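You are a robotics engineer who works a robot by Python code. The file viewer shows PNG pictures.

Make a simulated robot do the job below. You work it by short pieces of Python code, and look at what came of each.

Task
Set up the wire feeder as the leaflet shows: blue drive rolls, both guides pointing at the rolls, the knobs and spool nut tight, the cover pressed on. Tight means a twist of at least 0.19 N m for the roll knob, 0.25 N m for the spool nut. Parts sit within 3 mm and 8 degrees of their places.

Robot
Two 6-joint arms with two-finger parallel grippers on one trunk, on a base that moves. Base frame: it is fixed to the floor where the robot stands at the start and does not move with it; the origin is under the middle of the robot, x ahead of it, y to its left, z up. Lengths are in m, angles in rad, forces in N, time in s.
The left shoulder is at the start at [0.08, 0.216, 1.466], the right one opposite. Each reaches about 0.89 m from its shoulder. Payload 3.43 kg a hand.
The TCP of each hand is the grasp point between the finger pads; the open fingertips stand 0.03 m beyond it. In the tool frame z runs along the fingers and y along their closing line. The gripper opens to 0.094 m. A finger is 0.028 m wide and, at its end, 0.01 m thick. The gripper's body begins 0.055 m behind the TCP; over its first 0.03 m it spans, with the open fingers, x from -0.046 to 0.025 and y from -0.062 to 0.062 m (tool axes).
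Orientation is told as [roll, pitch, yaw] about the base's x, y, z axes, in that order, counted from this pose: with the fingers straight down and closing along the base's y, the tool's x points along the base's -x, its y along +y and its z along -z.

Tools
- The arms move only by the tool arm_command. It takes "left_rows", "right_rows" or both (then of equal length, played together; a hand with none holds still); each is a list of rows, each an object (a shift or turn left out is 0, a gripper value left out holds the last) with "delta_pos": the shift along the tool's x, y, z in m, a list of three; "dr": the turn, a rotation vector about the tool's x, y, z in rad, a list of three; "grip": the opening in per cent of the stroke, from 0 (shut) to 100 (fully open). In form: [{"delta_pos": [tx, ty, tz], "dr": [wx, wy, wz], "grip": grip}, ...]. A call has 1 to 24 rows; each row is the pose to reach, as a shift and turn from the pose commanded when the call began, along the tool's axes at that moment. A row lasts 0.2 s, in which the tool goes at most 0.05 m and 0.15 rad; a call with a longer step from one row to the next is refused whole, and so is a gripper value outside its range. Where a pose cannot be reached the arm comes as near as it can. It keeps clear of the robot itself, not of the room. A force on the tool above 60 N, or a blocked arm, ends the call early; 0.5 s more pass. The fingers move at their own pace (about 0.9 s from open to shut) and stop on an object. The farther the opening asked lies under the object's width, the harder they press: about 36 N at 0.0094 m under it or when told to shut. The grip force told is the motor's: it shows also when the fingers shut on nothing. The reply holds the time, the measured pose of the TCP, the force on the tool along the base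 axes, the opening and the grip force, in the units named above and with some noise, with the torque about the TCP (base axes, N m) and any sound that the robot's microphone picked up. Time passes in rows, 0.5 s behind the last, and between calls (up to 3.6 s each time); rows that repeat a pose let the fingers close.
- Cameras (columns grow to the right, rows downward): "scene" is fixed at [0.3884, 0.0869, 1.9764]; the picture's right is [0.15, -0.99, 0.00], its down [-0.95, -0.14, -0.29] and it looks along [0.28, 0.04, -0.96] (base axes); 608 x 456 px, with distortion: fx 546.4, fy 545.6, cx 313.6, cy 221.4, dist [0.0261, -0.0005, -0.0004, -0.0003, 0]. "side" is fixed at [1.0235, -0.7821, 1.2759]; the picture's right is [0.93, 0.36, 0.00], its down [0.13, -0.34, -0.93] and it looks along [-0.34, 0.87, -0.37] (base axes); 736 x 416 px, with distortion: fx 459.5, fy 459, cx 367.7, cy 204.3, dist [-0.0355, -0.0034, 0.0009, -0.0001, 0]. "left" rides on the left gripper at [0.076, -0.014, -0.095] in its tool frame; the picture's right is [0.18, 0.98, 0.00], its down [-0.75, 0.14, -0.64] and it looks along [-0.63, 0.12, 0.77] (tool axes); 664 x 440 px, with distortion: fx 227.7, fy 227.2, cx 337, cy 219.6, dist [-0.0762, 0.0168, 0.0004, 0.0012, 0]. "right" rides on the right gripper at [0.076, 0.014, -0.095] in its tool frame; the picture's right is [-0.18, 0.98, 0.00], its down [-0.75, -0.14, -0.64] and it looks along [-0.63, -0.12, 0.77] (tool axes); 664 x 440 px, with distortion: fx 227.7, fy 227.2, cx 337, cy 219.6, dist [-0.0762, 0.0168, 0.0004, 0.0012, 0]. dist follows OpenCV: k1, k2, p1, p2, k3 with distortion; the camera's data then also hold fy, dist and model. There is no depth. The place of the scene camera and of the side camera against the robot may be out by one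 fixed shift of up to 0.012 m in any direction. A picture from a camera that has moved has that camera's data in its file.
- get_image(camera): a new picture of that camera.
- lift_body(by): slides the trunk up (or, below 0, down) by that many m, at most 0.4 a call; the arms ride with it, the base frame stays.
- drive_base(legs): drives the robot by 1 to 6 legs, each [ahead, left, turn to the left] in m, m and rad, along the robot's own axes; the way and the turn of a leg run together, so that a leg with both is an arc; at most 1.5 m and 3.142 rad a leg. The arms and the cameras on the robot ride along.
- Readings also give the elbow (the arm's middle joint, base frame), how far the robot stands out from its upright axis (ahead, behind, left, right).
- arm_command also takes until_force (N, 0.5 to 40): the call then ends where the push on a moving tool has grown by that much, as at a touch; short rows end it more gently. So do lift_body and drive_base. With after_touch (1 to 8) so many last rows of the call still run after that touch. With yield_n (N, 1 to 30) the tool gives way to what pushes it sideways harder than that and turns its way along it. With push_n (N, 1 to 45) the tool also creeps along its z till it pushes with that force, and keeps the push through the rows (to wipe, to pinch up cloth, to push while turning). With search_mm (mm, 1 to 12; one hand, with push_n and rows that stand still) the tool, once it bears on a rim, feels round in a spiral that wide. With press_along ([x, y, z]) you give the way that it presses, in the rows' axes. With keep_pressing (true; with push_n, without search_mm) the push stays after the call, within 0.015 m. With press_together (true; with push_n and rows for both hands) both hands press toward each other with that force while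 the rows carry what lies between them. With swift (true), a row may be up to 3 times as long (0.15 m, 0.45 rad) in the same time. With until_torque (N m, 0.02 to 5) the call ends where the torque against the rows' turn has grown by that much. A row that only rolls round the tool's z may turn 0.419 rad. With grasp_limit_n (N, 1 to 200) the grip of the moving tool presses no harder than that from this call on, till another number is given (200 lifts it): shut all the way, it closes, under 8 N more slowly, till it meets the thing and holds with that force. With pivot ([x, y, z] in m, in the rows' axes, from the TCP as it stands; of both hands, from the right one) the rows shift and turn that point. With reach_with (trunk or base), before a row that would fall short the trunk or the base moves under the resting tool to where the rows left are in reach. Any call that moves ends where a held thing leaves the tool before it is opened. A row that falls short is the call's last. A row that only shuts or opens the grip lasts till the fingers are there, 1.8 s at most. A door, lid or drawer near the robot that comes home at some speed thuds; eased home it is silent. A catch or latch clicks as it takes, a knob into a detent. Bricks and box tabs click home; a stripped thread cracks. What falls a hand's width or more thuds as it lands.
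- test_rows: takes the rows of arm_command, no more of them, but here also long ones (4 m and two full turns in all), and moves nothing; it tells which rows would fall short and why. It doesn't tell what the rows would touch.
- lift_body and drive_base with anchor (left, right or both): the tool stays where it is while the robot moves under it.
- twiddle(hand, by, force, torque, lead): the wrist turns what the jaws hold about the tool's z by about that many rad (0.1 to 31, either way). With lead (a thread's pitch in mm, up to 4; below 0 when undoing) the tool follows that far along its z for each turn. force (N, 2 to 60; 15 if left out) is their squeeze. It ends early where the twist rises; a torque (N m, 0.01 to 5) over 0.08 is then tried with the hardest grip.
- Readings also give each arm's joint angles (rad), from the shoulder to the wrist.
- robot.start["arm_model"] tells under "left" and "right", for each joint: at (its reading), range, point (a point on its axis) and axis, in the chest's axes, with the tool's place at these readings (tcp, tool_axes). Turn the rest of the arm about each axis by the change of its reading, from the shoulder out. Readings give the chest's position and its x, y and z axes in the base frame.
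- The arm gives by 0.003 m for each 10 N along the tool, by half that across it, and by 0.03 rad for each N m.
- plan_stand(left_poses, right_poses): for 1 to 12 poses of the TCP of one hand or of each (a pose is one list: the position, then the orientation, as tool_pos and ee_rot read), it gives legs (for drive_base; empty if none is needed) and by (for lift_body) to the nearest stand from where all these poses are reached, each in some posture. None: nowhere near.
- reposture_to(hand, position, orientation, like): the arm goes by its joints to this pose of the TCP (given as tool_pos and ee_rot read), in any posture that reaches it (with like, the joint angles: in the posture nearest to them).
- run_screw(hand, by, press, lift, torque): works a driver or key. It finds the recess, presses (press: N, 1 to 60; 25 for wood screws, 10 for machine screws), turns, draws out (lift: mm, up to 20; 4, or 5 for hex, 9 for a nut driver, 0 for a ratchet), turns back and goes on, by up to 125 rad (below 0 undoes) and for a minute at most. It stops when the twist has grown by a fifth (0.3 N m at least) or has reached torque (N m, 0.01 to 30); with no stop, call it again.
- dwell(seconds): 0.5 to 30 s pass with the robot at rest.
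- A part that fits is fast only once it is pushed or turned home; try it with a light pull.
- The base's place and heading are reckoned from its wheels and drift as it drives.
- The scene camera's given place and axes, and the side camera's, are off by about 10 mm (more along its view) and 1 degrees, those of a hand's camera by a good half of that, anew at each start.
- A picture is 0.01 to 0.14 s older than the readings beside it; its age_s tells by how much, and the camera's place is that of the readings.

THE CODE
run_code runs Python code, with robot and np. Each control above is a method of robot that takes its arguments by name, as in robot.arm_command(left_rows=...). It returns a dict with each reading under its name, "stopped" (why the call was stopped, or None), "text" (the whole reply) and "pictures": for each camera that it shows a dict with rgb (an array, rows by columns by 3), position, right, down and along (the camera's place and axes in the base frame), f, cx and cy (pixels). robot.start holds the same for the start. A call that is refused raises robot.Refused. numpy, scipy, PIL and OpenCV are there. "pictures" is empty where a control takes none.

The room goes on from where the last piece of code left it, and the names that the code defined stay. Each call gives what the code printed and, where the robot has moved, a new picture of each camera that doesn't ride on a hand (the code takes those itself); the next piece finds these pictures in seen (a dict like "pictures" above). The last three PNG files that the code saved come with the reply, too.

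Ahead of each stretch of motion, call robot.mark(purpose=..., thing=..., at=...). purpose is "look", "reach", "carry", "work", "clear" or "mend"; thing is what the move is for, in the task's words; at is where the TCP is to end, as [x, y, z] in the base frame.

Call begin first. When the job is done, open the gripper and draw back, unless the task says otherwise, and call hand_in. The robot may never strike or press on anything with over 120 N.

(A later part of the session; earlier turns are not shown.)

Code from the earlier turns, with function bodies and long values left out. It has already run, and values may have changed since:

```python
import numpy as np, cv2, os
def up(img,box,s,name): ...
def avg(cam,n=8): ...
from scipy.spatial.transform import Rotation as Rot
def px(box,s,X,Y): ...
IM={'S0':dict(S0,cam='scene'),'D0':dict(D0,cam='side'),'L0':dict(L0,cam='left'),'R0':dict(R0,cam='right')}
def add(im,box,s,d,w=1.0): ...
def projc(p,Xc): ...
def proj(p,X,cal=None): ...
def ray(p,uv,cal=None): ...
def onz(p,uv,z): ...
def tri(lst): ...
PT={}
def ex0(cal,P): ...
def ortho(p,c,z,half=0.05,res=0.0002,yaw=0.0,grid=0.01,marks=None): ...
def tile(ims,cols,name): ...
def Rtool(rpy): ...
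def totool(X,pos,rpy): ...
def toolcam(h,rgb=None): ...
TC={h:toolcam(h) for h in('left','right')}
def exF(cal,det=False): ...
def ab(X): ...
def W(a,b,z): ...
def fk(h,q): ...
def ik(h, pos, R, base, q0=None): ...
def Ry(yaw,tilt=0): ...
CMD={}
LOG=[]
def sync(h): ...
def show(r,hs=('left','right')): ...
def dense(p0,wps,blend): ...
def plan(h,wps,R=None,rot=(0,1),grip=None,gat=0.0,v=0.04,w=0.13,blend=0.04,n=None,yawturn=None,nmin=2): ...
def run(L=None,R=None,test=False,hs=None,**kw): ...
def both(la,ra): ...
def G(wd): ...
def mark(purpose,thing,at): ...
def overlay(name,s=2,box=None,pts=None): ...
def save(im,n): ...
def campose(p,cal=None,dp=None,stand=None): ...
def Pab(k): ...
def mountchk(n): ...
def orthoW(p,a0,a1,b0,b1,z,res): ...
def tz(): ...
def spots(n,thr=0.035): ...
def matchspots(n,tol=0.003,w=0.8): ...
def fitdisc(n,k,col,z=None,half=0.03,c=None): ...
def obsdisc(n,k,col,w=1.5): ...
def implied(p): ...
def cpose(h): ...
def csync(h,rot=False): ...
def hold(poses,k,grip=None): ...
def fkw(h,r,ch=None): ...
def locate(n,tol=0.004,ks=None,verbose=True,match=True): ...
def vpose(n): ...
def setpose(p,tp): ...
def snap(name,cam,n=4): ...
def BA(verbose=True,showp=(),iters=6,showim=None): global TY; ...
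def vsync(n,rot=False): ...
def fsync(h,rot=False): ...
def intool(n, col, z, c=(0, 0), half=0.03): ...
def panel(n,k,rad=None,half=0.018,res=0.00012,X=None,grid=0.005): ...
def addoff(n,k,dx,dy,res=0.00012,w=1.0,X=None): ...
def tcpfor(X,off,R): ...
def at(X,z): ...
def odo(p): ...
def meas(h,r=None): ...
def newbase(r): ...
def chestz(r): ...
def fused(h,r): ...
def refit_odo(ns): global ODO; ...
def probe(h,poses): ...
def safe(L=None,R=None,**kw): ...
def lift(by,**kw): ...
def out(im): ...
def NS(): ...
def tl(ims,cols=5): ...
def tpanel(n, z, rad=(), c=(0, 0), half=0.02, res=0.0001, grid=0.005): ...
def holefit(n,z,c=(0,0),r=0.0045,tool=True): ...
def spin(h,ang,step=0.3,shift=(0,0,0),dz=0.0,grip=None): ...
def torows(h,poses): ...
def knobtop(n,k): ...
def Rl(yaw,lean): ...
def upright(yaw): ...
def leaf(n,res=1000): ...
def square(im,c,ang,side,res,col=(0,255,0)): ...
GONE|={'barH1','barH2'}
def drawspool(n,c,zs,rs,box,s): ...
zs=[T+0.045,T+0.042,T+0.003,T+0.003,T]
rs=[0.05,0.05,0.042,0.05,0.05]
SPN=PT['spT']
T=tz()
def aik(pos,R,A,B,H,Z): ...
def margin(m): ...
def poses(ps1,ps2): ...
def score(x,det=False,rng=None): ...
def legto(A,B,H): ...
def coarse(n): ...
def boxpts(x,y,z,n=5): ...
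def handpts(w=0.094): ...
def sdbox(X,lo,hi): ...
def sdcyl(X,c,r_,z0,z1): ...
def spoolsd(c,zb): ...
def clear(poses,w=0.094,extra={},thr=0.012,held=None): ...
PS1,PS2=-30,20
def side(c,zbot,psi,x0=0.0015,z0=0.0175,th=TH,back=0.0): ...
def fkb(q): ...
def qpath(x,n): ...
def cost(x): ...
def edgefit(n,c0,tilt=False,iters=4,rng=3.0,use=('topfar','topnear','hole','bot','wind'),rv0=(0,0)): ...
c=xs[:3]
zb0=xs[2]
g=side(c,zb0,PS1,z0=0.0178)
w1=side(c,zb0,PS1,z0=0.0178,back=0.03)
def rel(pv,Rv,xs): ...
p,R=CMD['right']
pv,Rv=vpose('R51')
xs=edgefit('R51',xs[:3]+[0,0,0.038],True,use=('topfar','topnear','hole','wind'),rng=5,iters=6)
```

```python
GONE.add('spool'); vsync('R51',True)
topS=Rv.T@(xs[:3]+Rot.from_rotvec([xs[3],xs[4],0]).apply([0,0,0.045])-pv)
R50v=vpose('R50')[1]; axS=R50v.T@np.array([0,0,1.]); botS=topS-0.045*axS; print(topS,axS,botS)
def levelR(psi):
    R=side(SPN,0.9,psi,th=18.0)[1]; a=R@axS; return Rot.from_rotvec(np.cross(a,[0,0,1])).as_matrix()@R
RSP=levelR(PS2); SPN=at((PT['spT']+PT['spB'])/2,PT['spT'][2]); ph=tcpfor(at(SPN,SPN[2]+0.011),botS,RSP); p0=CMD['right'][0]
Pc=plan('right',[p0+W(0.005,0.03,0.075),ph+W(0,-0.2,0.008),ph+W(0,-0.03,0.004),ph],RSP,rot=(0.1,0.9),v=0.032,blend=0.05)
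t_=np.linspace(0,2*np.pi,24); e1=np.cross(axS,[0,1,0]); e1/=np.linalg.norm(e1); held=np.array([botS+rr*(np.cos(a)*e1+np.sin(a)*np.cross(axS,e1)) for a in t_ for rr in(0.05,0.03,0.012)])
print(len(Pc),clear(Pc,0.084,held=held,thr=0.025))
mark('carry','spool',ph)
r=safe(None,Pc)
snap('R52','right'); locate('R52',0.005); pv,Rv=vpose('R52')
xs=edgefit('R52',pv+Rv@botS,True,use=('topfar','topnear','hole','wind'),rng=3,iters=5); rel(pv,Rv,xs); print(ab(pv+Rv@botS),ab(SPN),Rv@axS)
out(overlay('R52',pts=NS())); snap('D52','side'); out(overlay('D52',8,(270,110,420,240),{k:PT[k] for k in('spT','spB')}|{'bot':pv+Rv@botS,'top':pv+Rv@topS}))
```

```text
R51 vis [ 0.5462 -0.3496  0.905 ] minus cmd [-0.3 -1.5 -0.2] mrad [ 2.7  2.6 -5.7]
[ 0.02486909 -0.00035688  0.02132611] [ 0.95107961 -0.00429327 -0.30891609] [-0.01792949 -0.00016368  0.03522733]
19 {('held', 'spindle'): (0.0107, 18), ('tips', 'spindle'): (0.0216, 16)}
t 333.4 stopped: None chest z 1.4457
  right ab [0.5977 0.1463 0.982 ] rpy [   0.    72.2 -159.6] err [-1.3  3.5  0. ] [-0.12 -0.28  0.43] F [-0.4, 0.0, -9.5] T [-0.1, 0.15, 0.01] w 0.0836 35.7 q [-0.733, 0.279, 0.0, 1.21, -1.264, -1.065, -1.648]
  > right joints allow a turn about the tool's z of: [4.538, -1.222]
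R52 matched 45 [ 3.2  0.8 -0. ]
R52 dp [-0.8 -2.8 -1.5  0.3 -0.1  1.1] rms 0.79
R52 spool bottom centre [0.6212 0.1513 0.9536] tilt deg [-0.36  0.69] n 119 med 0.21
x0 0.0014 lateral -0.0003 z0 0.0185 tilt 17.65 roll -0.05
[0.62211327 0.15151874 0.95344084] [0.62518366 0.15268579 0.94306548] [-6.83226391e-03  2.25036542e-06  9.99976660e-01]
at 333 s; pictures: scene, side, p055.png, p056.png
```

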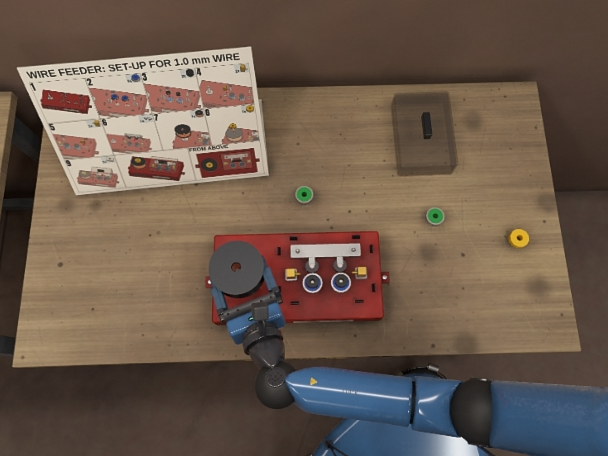

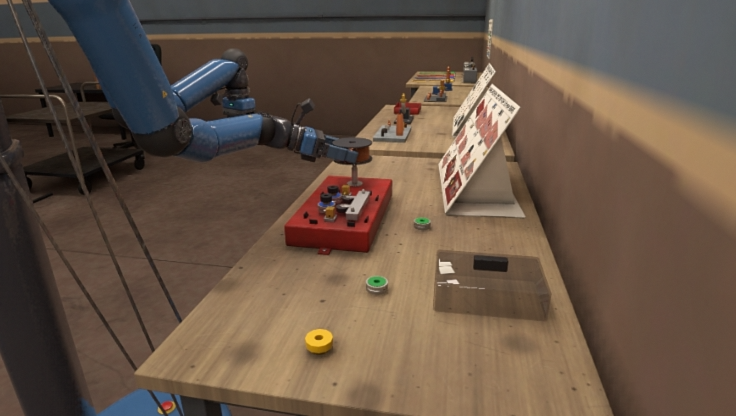

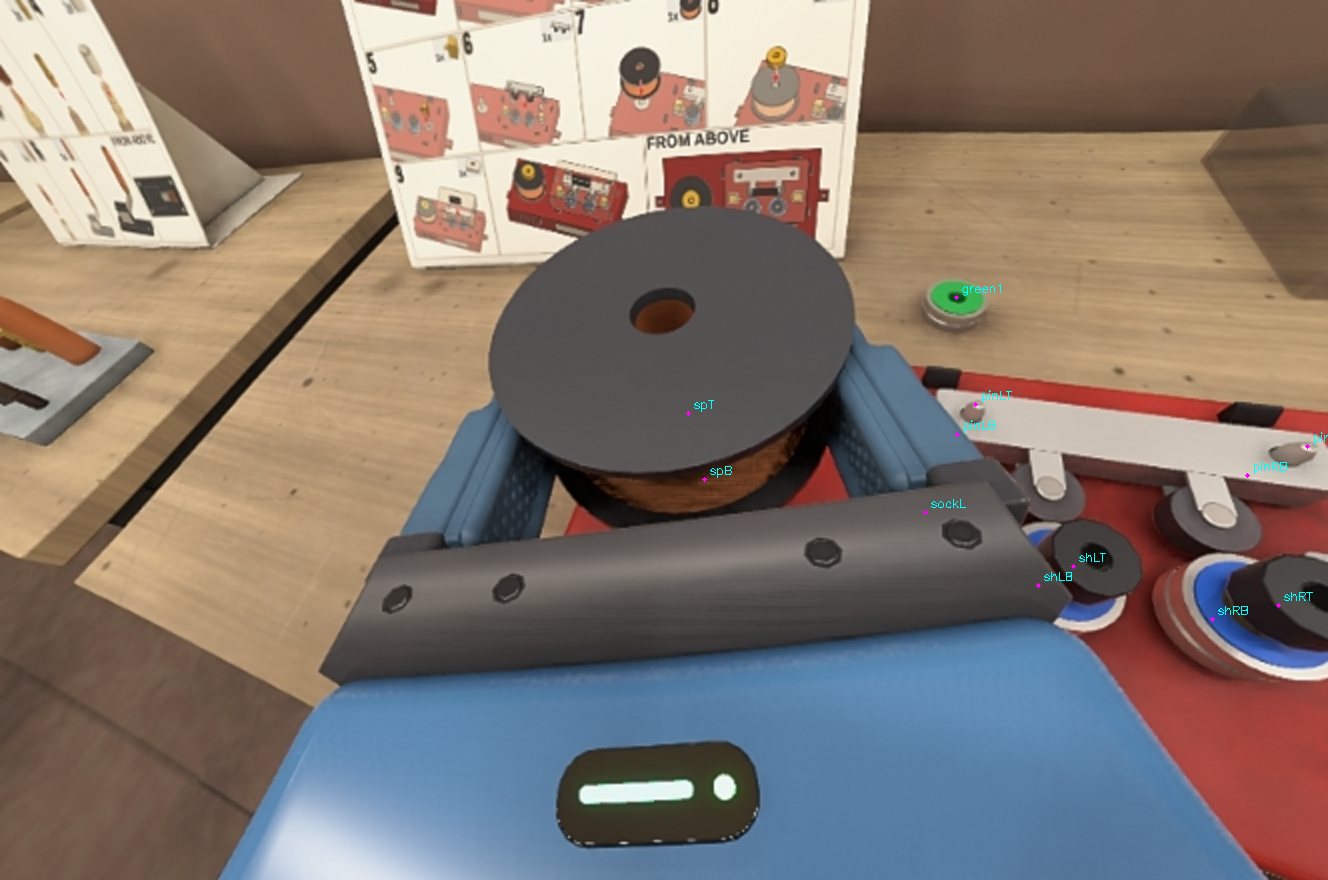

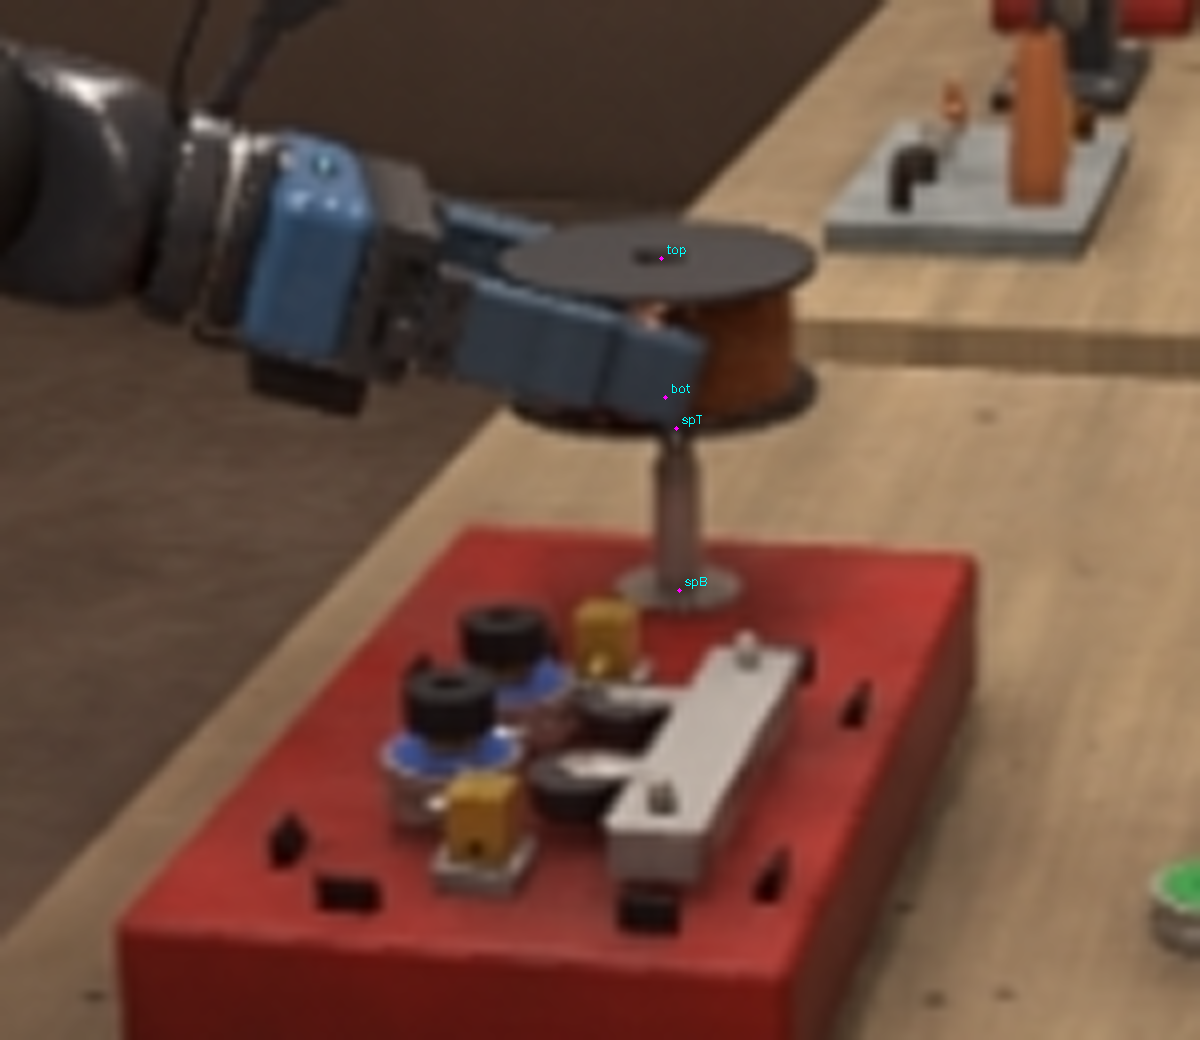

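```python
import inspect
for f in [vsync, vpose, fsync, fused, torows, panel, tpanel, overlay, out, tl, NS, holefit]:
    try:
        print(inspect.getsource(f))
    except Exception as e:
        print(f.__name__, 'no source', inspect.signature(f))
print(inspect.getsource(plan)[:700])
snap('S53','scene'); snap('D53','side')
from PIL import Image
def big(n,s=2): 
    return cv2.resize(np.clip(IM[n]['rgb'],0,255).astype(np.uint8),None,fx=s,fy=s,interpolation=cv2.INTER_CUBIC)
Image.fromarray(big('S53')).save('a.png'); Image.fromarray(big('D53')).save('b.png'); Image.fromarray(big('R52')).save('c.png')
```

```text
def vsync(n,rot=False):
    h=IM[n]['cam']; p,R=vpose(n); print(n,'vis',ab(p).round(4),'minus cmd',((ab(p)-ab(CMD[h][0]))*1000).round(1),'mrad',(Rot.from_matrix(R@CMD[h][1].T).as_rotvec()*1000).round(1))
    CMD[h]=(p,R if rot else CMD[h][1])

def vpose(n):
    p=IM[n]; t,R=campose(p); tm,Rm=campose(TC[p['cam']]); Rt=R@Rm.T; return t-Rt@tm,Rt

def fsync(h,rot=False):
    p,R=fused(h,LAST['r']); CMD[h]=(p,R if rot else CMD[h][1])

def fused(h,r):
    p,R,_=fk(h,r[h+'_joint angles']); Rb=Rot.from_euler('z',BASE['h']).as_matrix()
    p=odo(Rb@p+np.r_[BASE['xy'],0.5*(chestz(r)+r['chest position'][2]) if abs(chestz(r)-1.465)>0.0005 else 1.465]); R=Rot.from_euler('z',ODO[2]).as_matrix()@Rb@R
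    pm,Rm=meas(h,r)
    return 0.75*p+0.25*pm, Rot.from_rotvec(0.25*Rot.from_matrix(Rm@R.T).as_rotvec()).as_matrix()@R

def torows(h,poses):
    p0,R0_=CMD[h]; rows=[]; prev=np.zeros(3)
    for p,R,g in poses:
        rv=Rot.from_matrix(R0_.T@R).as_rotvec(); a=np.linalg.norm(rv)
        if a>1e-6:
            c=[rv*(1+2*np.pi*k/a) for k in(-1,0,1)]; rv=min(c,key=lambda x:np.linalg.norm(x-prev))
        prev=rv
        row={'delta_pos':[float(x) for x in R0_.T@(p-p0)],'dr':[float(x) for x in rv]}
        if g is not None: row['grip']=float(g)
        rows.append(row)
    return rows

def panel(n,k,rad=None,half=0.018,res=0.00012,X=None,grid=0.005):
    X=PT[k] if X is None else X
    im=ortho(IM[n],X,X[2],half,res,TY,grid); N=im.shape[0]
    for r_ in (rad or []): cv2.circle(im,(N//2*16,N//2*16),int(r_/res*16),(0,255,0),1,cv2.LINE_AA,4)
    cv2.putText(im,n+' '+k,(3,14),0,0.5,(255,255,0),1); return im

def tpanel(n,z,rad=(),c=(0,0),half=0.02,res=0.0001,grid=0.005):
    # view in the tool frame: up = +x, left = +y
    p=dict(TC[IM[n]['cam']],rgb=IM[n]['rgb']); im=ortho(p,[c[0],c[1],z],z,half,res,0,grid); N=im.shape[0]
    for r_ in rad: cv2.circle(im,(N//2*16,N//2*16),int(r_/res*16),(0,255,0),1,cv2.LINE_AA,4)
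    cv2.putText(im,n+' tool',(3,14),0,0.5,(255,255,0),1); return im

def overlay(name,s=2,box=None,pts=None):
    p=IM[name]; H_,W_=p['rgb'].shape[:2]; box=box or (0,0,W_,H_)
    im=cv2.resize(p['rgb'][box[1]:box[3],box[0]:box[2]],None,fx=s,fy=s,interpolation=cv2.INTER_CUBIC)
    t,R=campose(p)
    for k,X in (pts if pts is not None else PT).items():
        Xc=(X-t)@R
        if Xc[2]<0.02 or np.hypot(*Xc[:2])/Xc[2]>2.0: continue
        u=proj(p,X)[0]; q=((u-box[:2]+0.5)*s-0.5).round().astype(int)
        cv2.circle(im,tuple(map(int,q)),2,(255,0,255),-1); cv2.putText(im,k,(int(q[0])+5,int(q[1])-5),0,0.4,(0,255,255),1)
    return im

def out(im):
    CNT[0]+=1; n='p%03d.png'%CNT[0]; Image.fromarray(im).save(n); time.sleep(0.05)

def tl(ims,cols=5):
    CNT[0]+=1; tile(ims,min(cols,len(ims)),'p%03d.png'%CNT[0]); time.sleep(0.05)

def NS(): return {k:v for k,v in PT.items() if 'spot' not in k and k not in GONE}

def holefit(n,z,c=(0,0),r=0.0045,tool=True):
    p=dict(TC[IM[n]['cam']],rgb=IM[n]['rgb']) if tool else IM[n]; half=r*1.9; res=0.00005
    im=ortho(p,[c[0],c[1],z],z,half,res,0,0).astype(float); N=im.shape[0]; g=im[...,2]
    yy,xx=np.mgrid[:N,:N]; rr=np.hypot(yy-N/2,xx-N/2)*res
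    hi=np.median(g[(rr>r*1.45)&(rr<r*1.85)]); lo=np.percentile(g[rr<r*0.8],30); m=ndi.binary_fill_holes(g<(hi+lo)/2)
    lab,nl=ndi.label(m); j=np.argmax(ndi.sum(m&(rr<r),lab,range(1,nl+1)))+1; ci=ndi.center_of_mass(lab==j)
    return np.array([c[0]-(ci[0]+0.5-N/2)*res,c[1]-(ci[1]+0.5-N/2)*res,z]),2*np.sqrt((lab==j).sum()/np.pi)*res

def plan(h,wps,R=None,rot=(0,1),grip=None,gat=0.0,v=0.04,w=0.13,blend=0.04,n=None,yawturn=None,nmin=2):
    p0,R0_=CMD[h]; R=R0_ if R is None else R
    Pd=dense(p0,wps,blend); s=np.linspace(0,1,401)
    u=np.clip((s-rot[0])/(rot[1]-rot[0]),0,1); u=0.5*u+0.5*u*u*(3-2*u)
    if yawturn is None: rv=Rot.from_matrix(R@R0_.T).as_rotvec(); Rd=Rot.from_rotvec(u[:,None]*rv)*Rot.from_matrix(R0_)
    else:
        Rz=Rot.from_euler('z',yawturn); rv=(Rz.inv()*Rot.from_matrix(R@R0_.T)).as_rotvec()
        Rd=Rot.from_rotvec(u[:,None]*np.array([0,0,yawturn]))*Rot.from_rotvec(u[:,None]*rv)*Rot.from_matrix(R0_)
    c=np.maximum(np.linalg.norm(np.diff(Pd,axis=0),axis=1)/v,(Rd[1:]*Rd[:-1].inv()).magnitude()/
at 333 s; pictures: a.png, b.png, c.png
```

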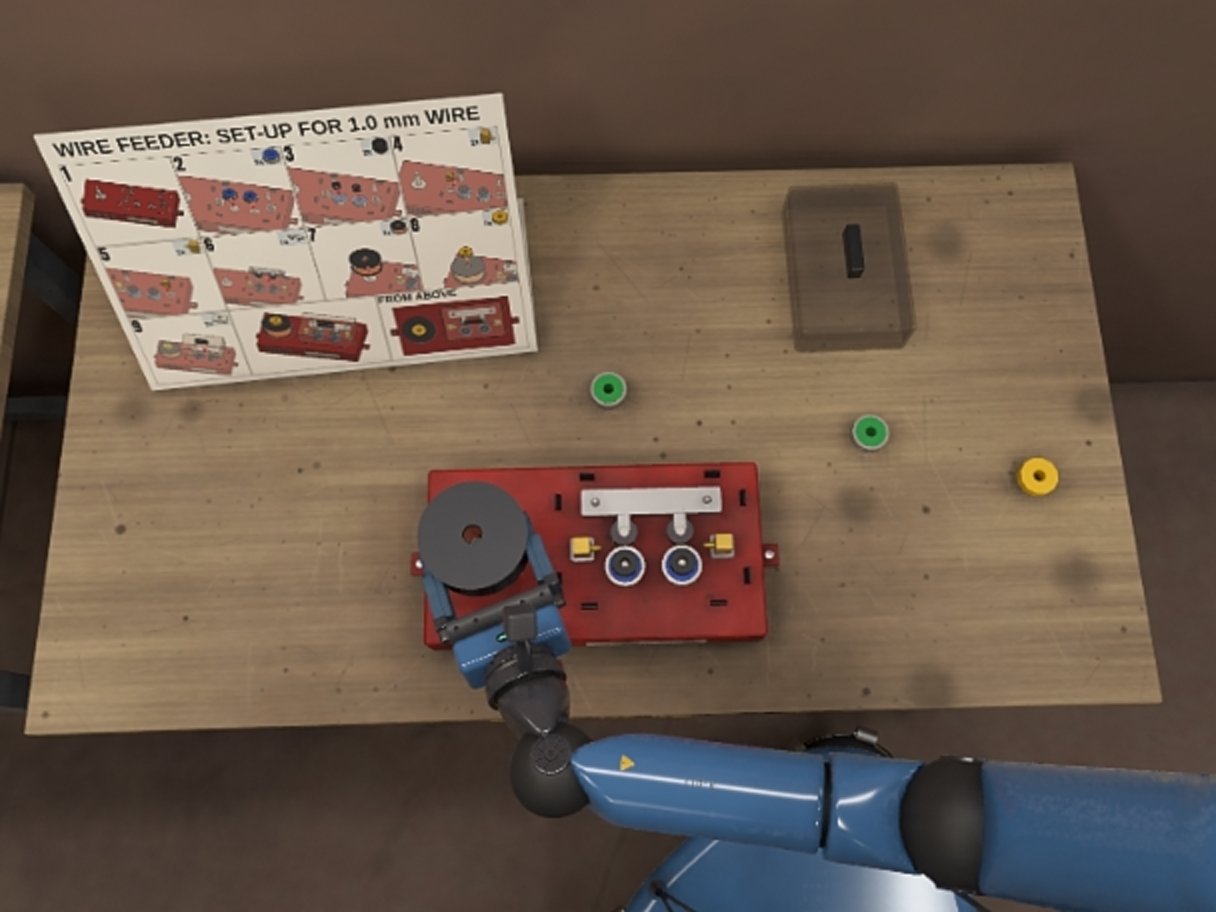

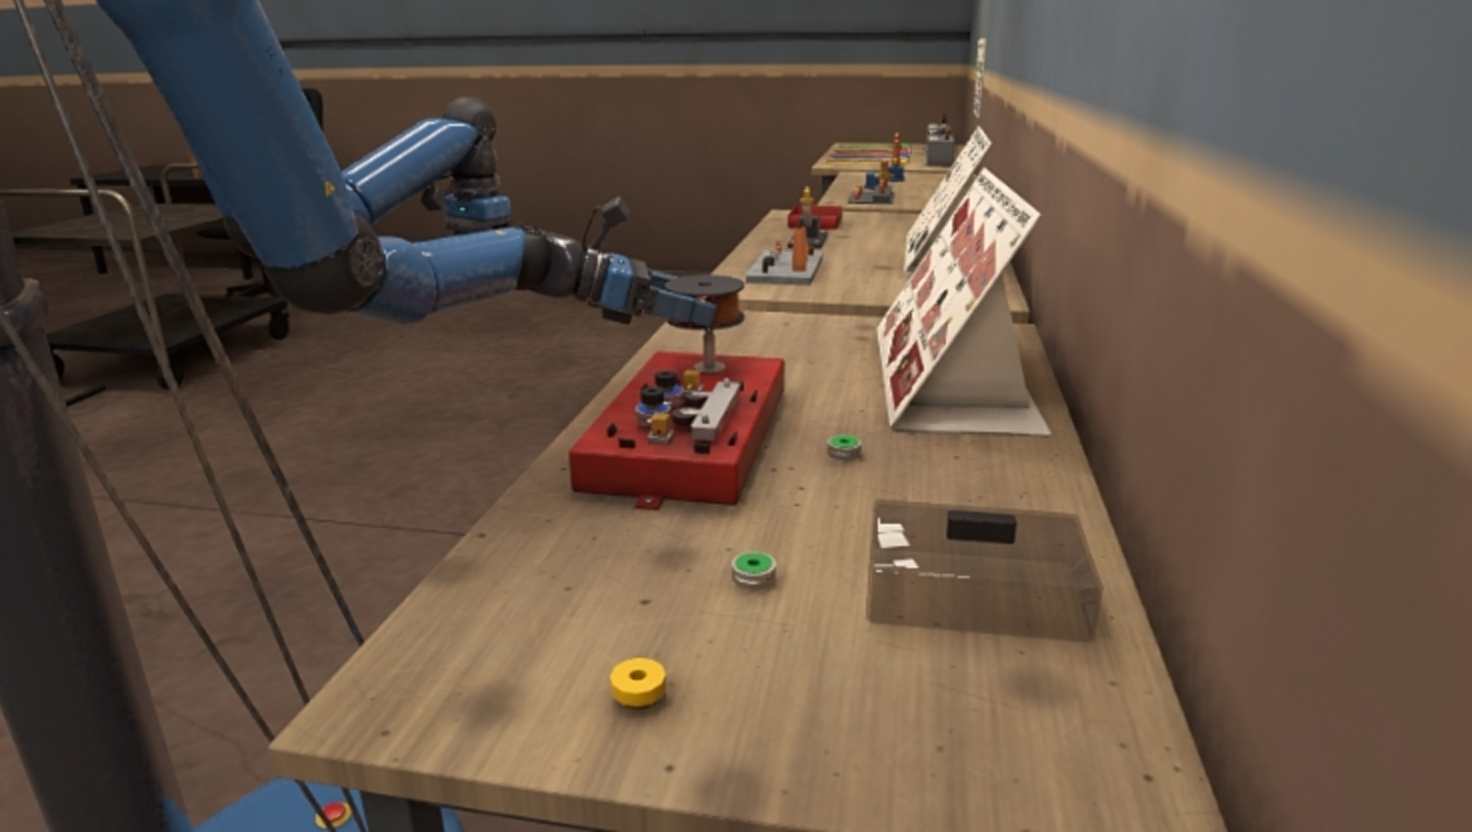

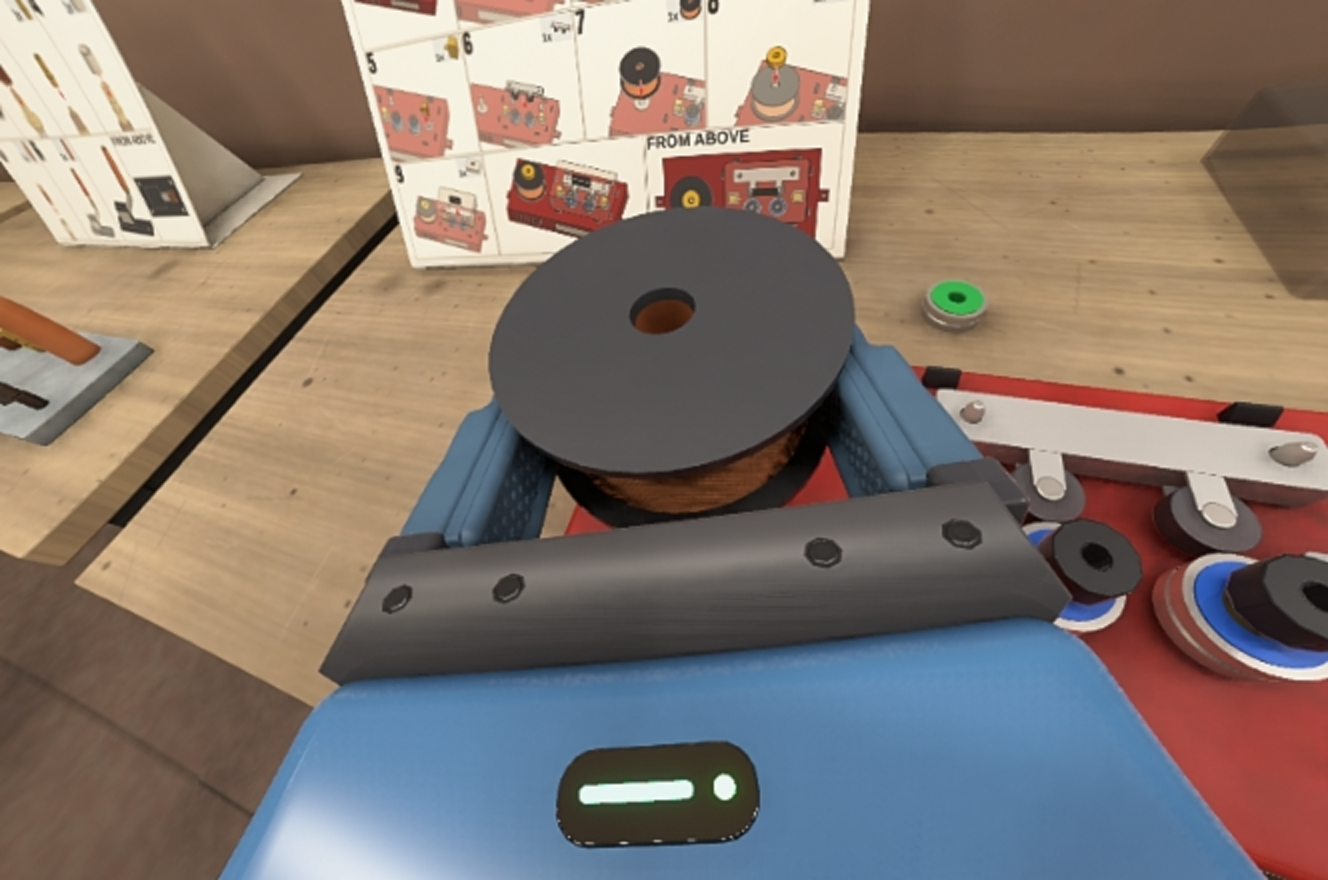

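```python
for n in ['S0','S2','S53','D52','D53','D0']: print(n, IM[n].get('dp'))
p,R=vpose('R52'); print('top',ab(p+R@topS).round(4),'bot',ab(p+R@botS).round(4),'axis',(R@axS).round(4), 'SPN',ab(SPN))
x=edgefit('S53',p+R@botS,use=('topfar','topnear'))
print('scene: top flange center at z', ab(x[:3]+[0,0,0.045]))
ims=[panel('S53','top',[0.05,0.009],half=0.06,res=0.0002,X=p+R@topS,grid=0),panel('S0','spT',[0.006],half=0.06,res=0.0002,grid=0),panel('S2','spT',[0.006],half=0.06,res=0.0002,grid=0)]
tl(ims,3)
```

```text
S0 [0. 0. 0. 0. 0. 0.]
S2 [0. 0. 0. 0. 0. 0.]
S53 [0. 0. 0. 0. 0. 0.]
D52 [0. 0. 0. 0. 0. 0.]
D53 [0. 0. 0. 0. 0. 0.]
D0 [0. 0. 0. 0. 0. 0.]
top [0.6218 0.1516 0.9984] bot [0.6221 0.1515 0.9534] axis [-0.0068  0.      1.    ] SPN [0.62518366 0.15268579 0.94306548]
S53 spool bottom centre [0.6219 0.1536 0.9469] tilt deg [0. 0.] n 81 med 0.11
scene: top flange center at z [0.62191391 0.15358792 0.99192373]
at 333 s; pictures: p057.png
```

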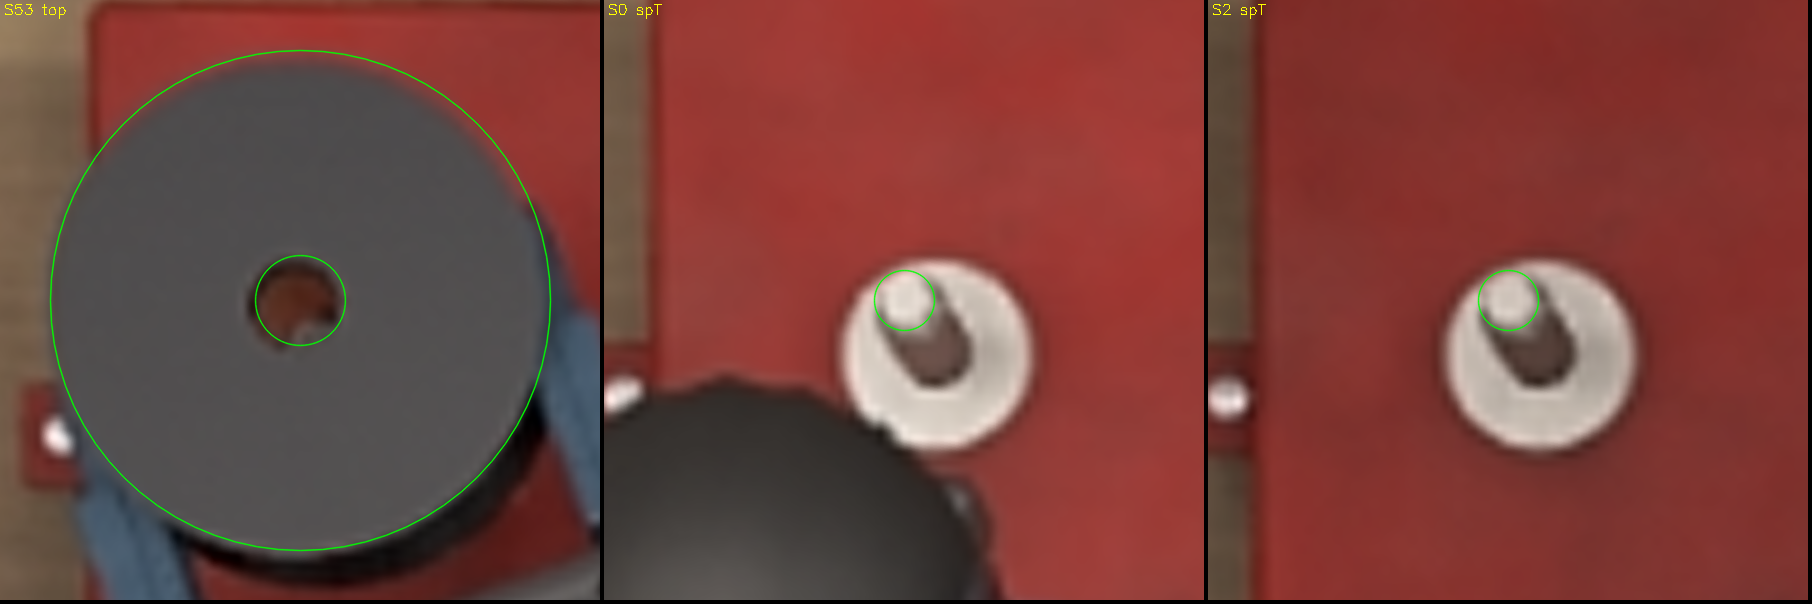

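```python
vsync('R52',True)
CMD['right']=(CMD['right'][0]+W(-0.0009,0.0007,0),CMD['right'][1])
print((RSP@axS).round(4))
p1=tcpfor(at(SPN,0.949),botS,RSP); p2=tcpfor(at(SPN,0.8886-0.002),botS,RSP)
mark('carry','spool',p2)
P=plan('right',[p1],RSP,v=0.006,nmin=2)
zs=np.arange(0.949-0.004,0.8886-0.0021,-0.004)
P+= [(tcpfor(at(SPN,z),botS,RSP),RSP,None) for z in zs]
print(len(P),zs[-1])
r=safe(R=P,until_force=5)
snap('R54','right'); snap('S54','scene'); snap('D54','side'); locate('R54')
p,R=vpose('R54'); print('bot',ab(p+R@botS).round(4),'axis',(R@axS).round(4))
Image.fromarray(big('R54')).save('c.png')
```

```text
R52 vis [0.5958 0.1415 0.9812] minus cmd [-3.2 -1.3 -0.8] mrad [-0.  -6.8  7.1]
[-0.  0.  1.]
18 0.8889999999999999
t 337.7 stopped: stopped in row 18 (right hand): the force on the tool changed by as much as was asked; the commanded pose now lies on the row's line, as far along as the tool got chest z 1.4456
  right ab [0.6004 0.1461 0.9212] rpy [  -0.5   72.  -160.6] err [1.4 3.3 4.3] [-0.11 -0.01 -0.11] F [-1.3, 2.4, -9.1] T [-0.14, 0.18, 0.05] w 0.0836 35.6 q [-0.724, 0.356, 0.0, 0.897, -1.395, -1.007, -1.382]
  > right joints allow a turn about the tool's z of: [4.363, -1.571]
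  > stopped in row 18 (right hand): the force on the tool changed by as much as was asked; the commanded pose now lies on the row's line, as far along as the tool got
R54 matched 13 [ 2.2  0.8 -0. ]
R54 dp [-0.3 -2.5 -1.5 -0.1  0.1  1.7] rms 0.83
bot [0.6266 0.1515 0.8922] axis [-1.5e-03  5.0e-04  1.0e+00]
at 338 s; pictures: scene, side, c.png
```

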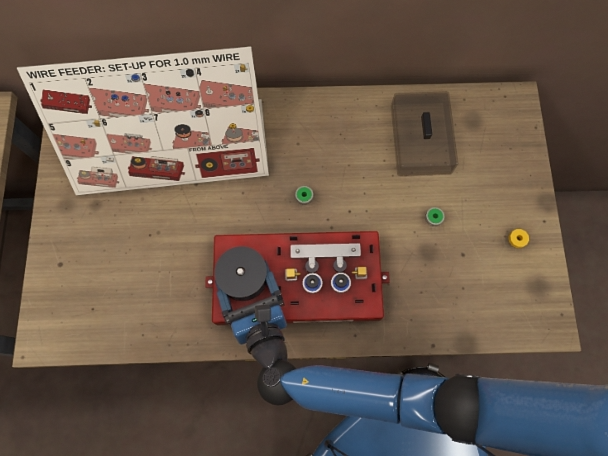

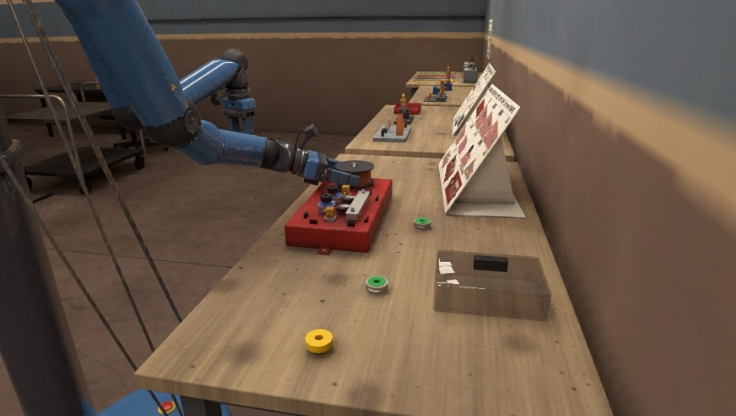

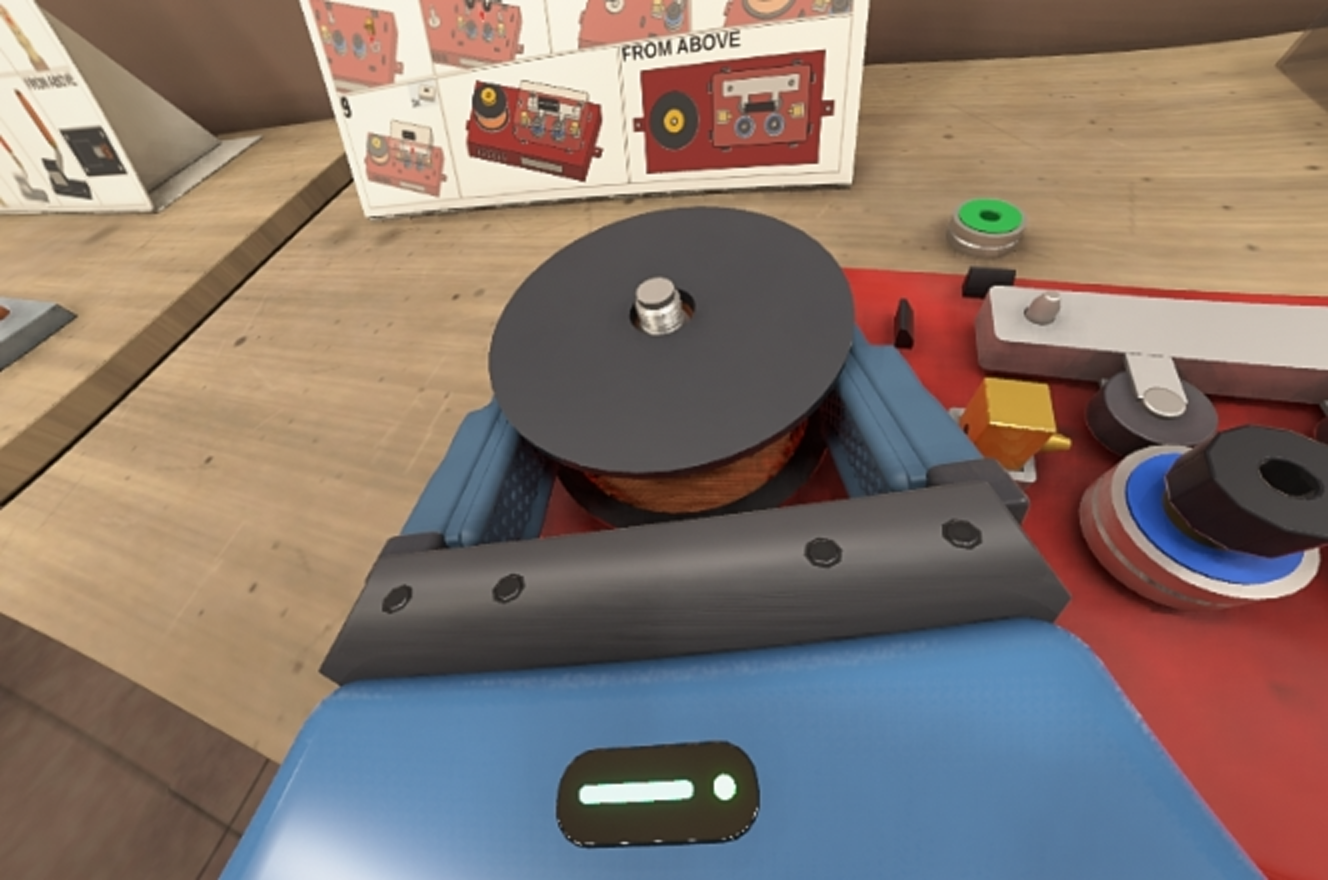

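```python
print(r['text'])
print(ab(CMD['right'][0]), ab(CMD['right'][0]+CMD['right'][1]@botS))
# spindle tip in the tool frame: ray through the tip's pixel meets the spool axis
q=dict(TC['right'],rgb=IM['R54']['rgb'])
for h in [0.004,0.006,0.008,0.010]:
    print(h, proj(q,topS+h*axS))
out(cv2.resize(IM['R54']['rgb'][125:185,300:360],None,fx=12,fy=12,interpolation=cv2.INTER_CUBIC))
out(overlay('D54',8,(300,130,420,210),pts={'spT':PT['spT'],'spB':PT['spB']}))
```

```text
time: 337.7
left_tool_pos: [0.1948, 0.3443, 0.9753]
left_ee_rot: [0.003, 0.0, 1.281]
left_contact_force: [-0.5, -0.4, -0.1]
left_ft_torque: [0.01, 0.01, -0.02]
left_width: 0.0499
left_finger_force: 0.0
left_joint angles: [0.419, 0.11, 0.0, 1.862, -0.003, -1.972, 0.019]
left_elbow: [0.1007, 0.0532, 1.0924]
right_tool_pos: [0.5716, 0.2374, 0.9212]
right_ee_rot: [-0.008, 1.256, -2.647]
right_contact_force: [-1.3, 2.4, -9.1]
right_ft_torque: [-0.14, 0.18, 0.05]
right_width: 0.0836
right_finger_force: 35.6
right_joint angles: [-0.724, 0.356, 0.0, 0.897, -1.395, -1.007, -1.382]
right_elbow: [0.3985, -0.1525, 1.1206]
right joints allow a turn about the tool's z of: [4.363, -1.571]
trunk travel left (down, up): [-0.778, 0.062]
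robot x, y, heading: [0.1873, -0.2252, 0.842]
stands out: [0.651, 0.398, 0.426, 0.368]
chest position: [0.1864, -0.2239, 1.4456]
chest axes: [[0.6654, 0.7465, -0.0014], [-0.7465, 0.6654, -0.0002], [0.0008, 0.0012, 1.0]]
stopped in row 18 (right hand): the force on the tool changed by as much as was asked; the commanded pose now lies on the row's line, as far along as the tool got
[0.59900165 0.1428545  0.91693396] [0.62518366 0.15268579 0.889     ]
0.004 [[328.76034166 147.69192229]]
0.006 [[328.01624411 144.74496345]]
0.008 [[327.25241679 141.72050955]]
0.01 [[326.46812758 138.61570271]]
at 338 s; pictures: p058.png, p059.png
```

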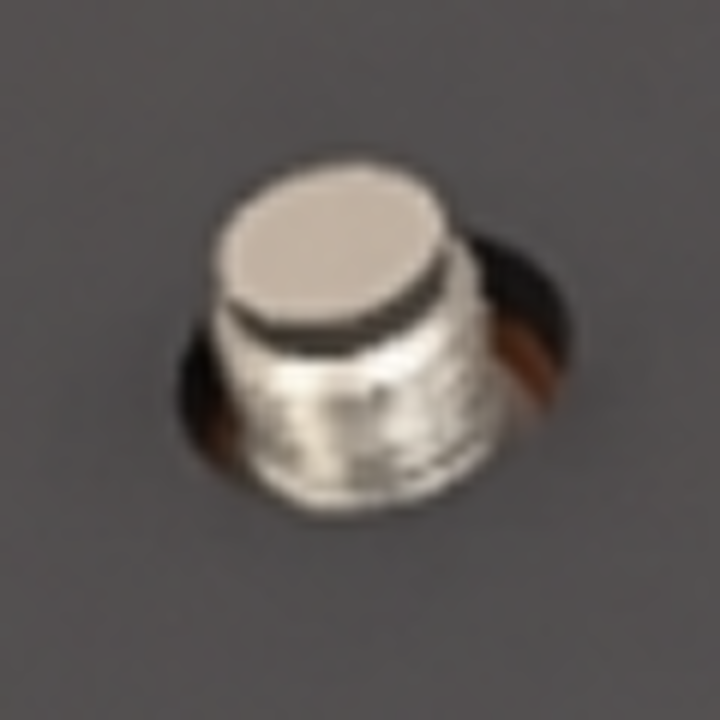

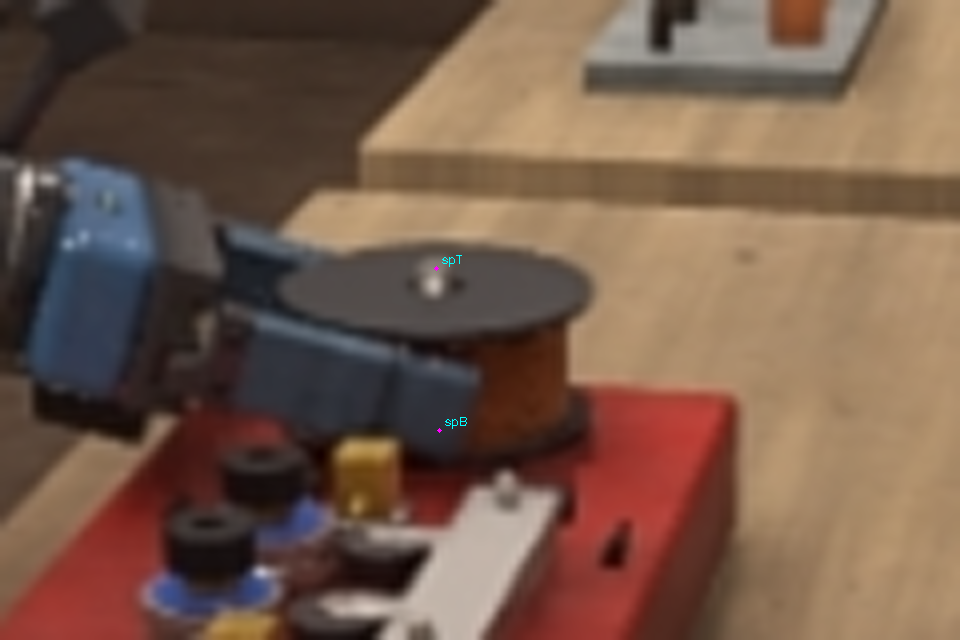

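```python
for l in LOG[-4:]: print(l['time'],l['right_contact_force'],l['right_ft_torque'])
p,R=CMD['right']
CMD['right']=(p+[0,0,0.0030],R)   # the command now lies where the tool got
p0=CMD['right'][0]
d=np.array([-0.0002,0.0003,0])
P=[(p0+d+[0,0,-0.001*(i+1)],R,None) for i in range(7)]
mark('carry','spool',P[-1][0])
r=safe(R=P,until_force=7)
snap('R55','right'); snap('D55','side')
out(cv2.resize(IM['R55']['rgb'][125:185,300:360],None,fx=12,fy=12,interpolation=cv2.INTER_CUBIC))
out(overlay('D55',8,(280,130,420,210),pts={'spT':PT['spT'],'spB':PT['spB']}))
```

```text
326.4 [0.3, -0.4, 1.3] [-0.01, -0.02, -0.05]
328.5 [-0.2, -0.1, -10.0] [0.09, 0.2, 0.02]
333.4 [-0.4, 0.0, -9.5] [-0.1, 0.15, 0.01]
337.7 [-1.3, 2.4, -9.1] [-0.14, 0.18, 0.05]
t 339.5 stopped: stopped in row 6 (right hand): the force on the tool changed by as much as was asked; the commanded pose now lies on the row's line, as far along as the tool got chest z 1.4457
  right ab [0.6014 0.1452 0.919 ] rpy [  -0.2   72.1 -160.3] err [2.5 2.  6.1] [-0.12 -0.15 -0.04] F [0.8, 2.3, -5.9] T [-0.16, 0.09, 0.06] w 0.0836 35.7 q [-0.724, 0.361, 0.0, 0.88, -1.405, -1.005, -1.368]
  > right joints allow a turn about the tool's z of: [4.363, -1.571]
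  > stopped in row 6 (right hand): the force on the tool changed by as much as was asked; the commanded pose now lies on the row's line, as far along as the tool got
at 339 s; pictures: scene, side, p060.png, p061.png
```

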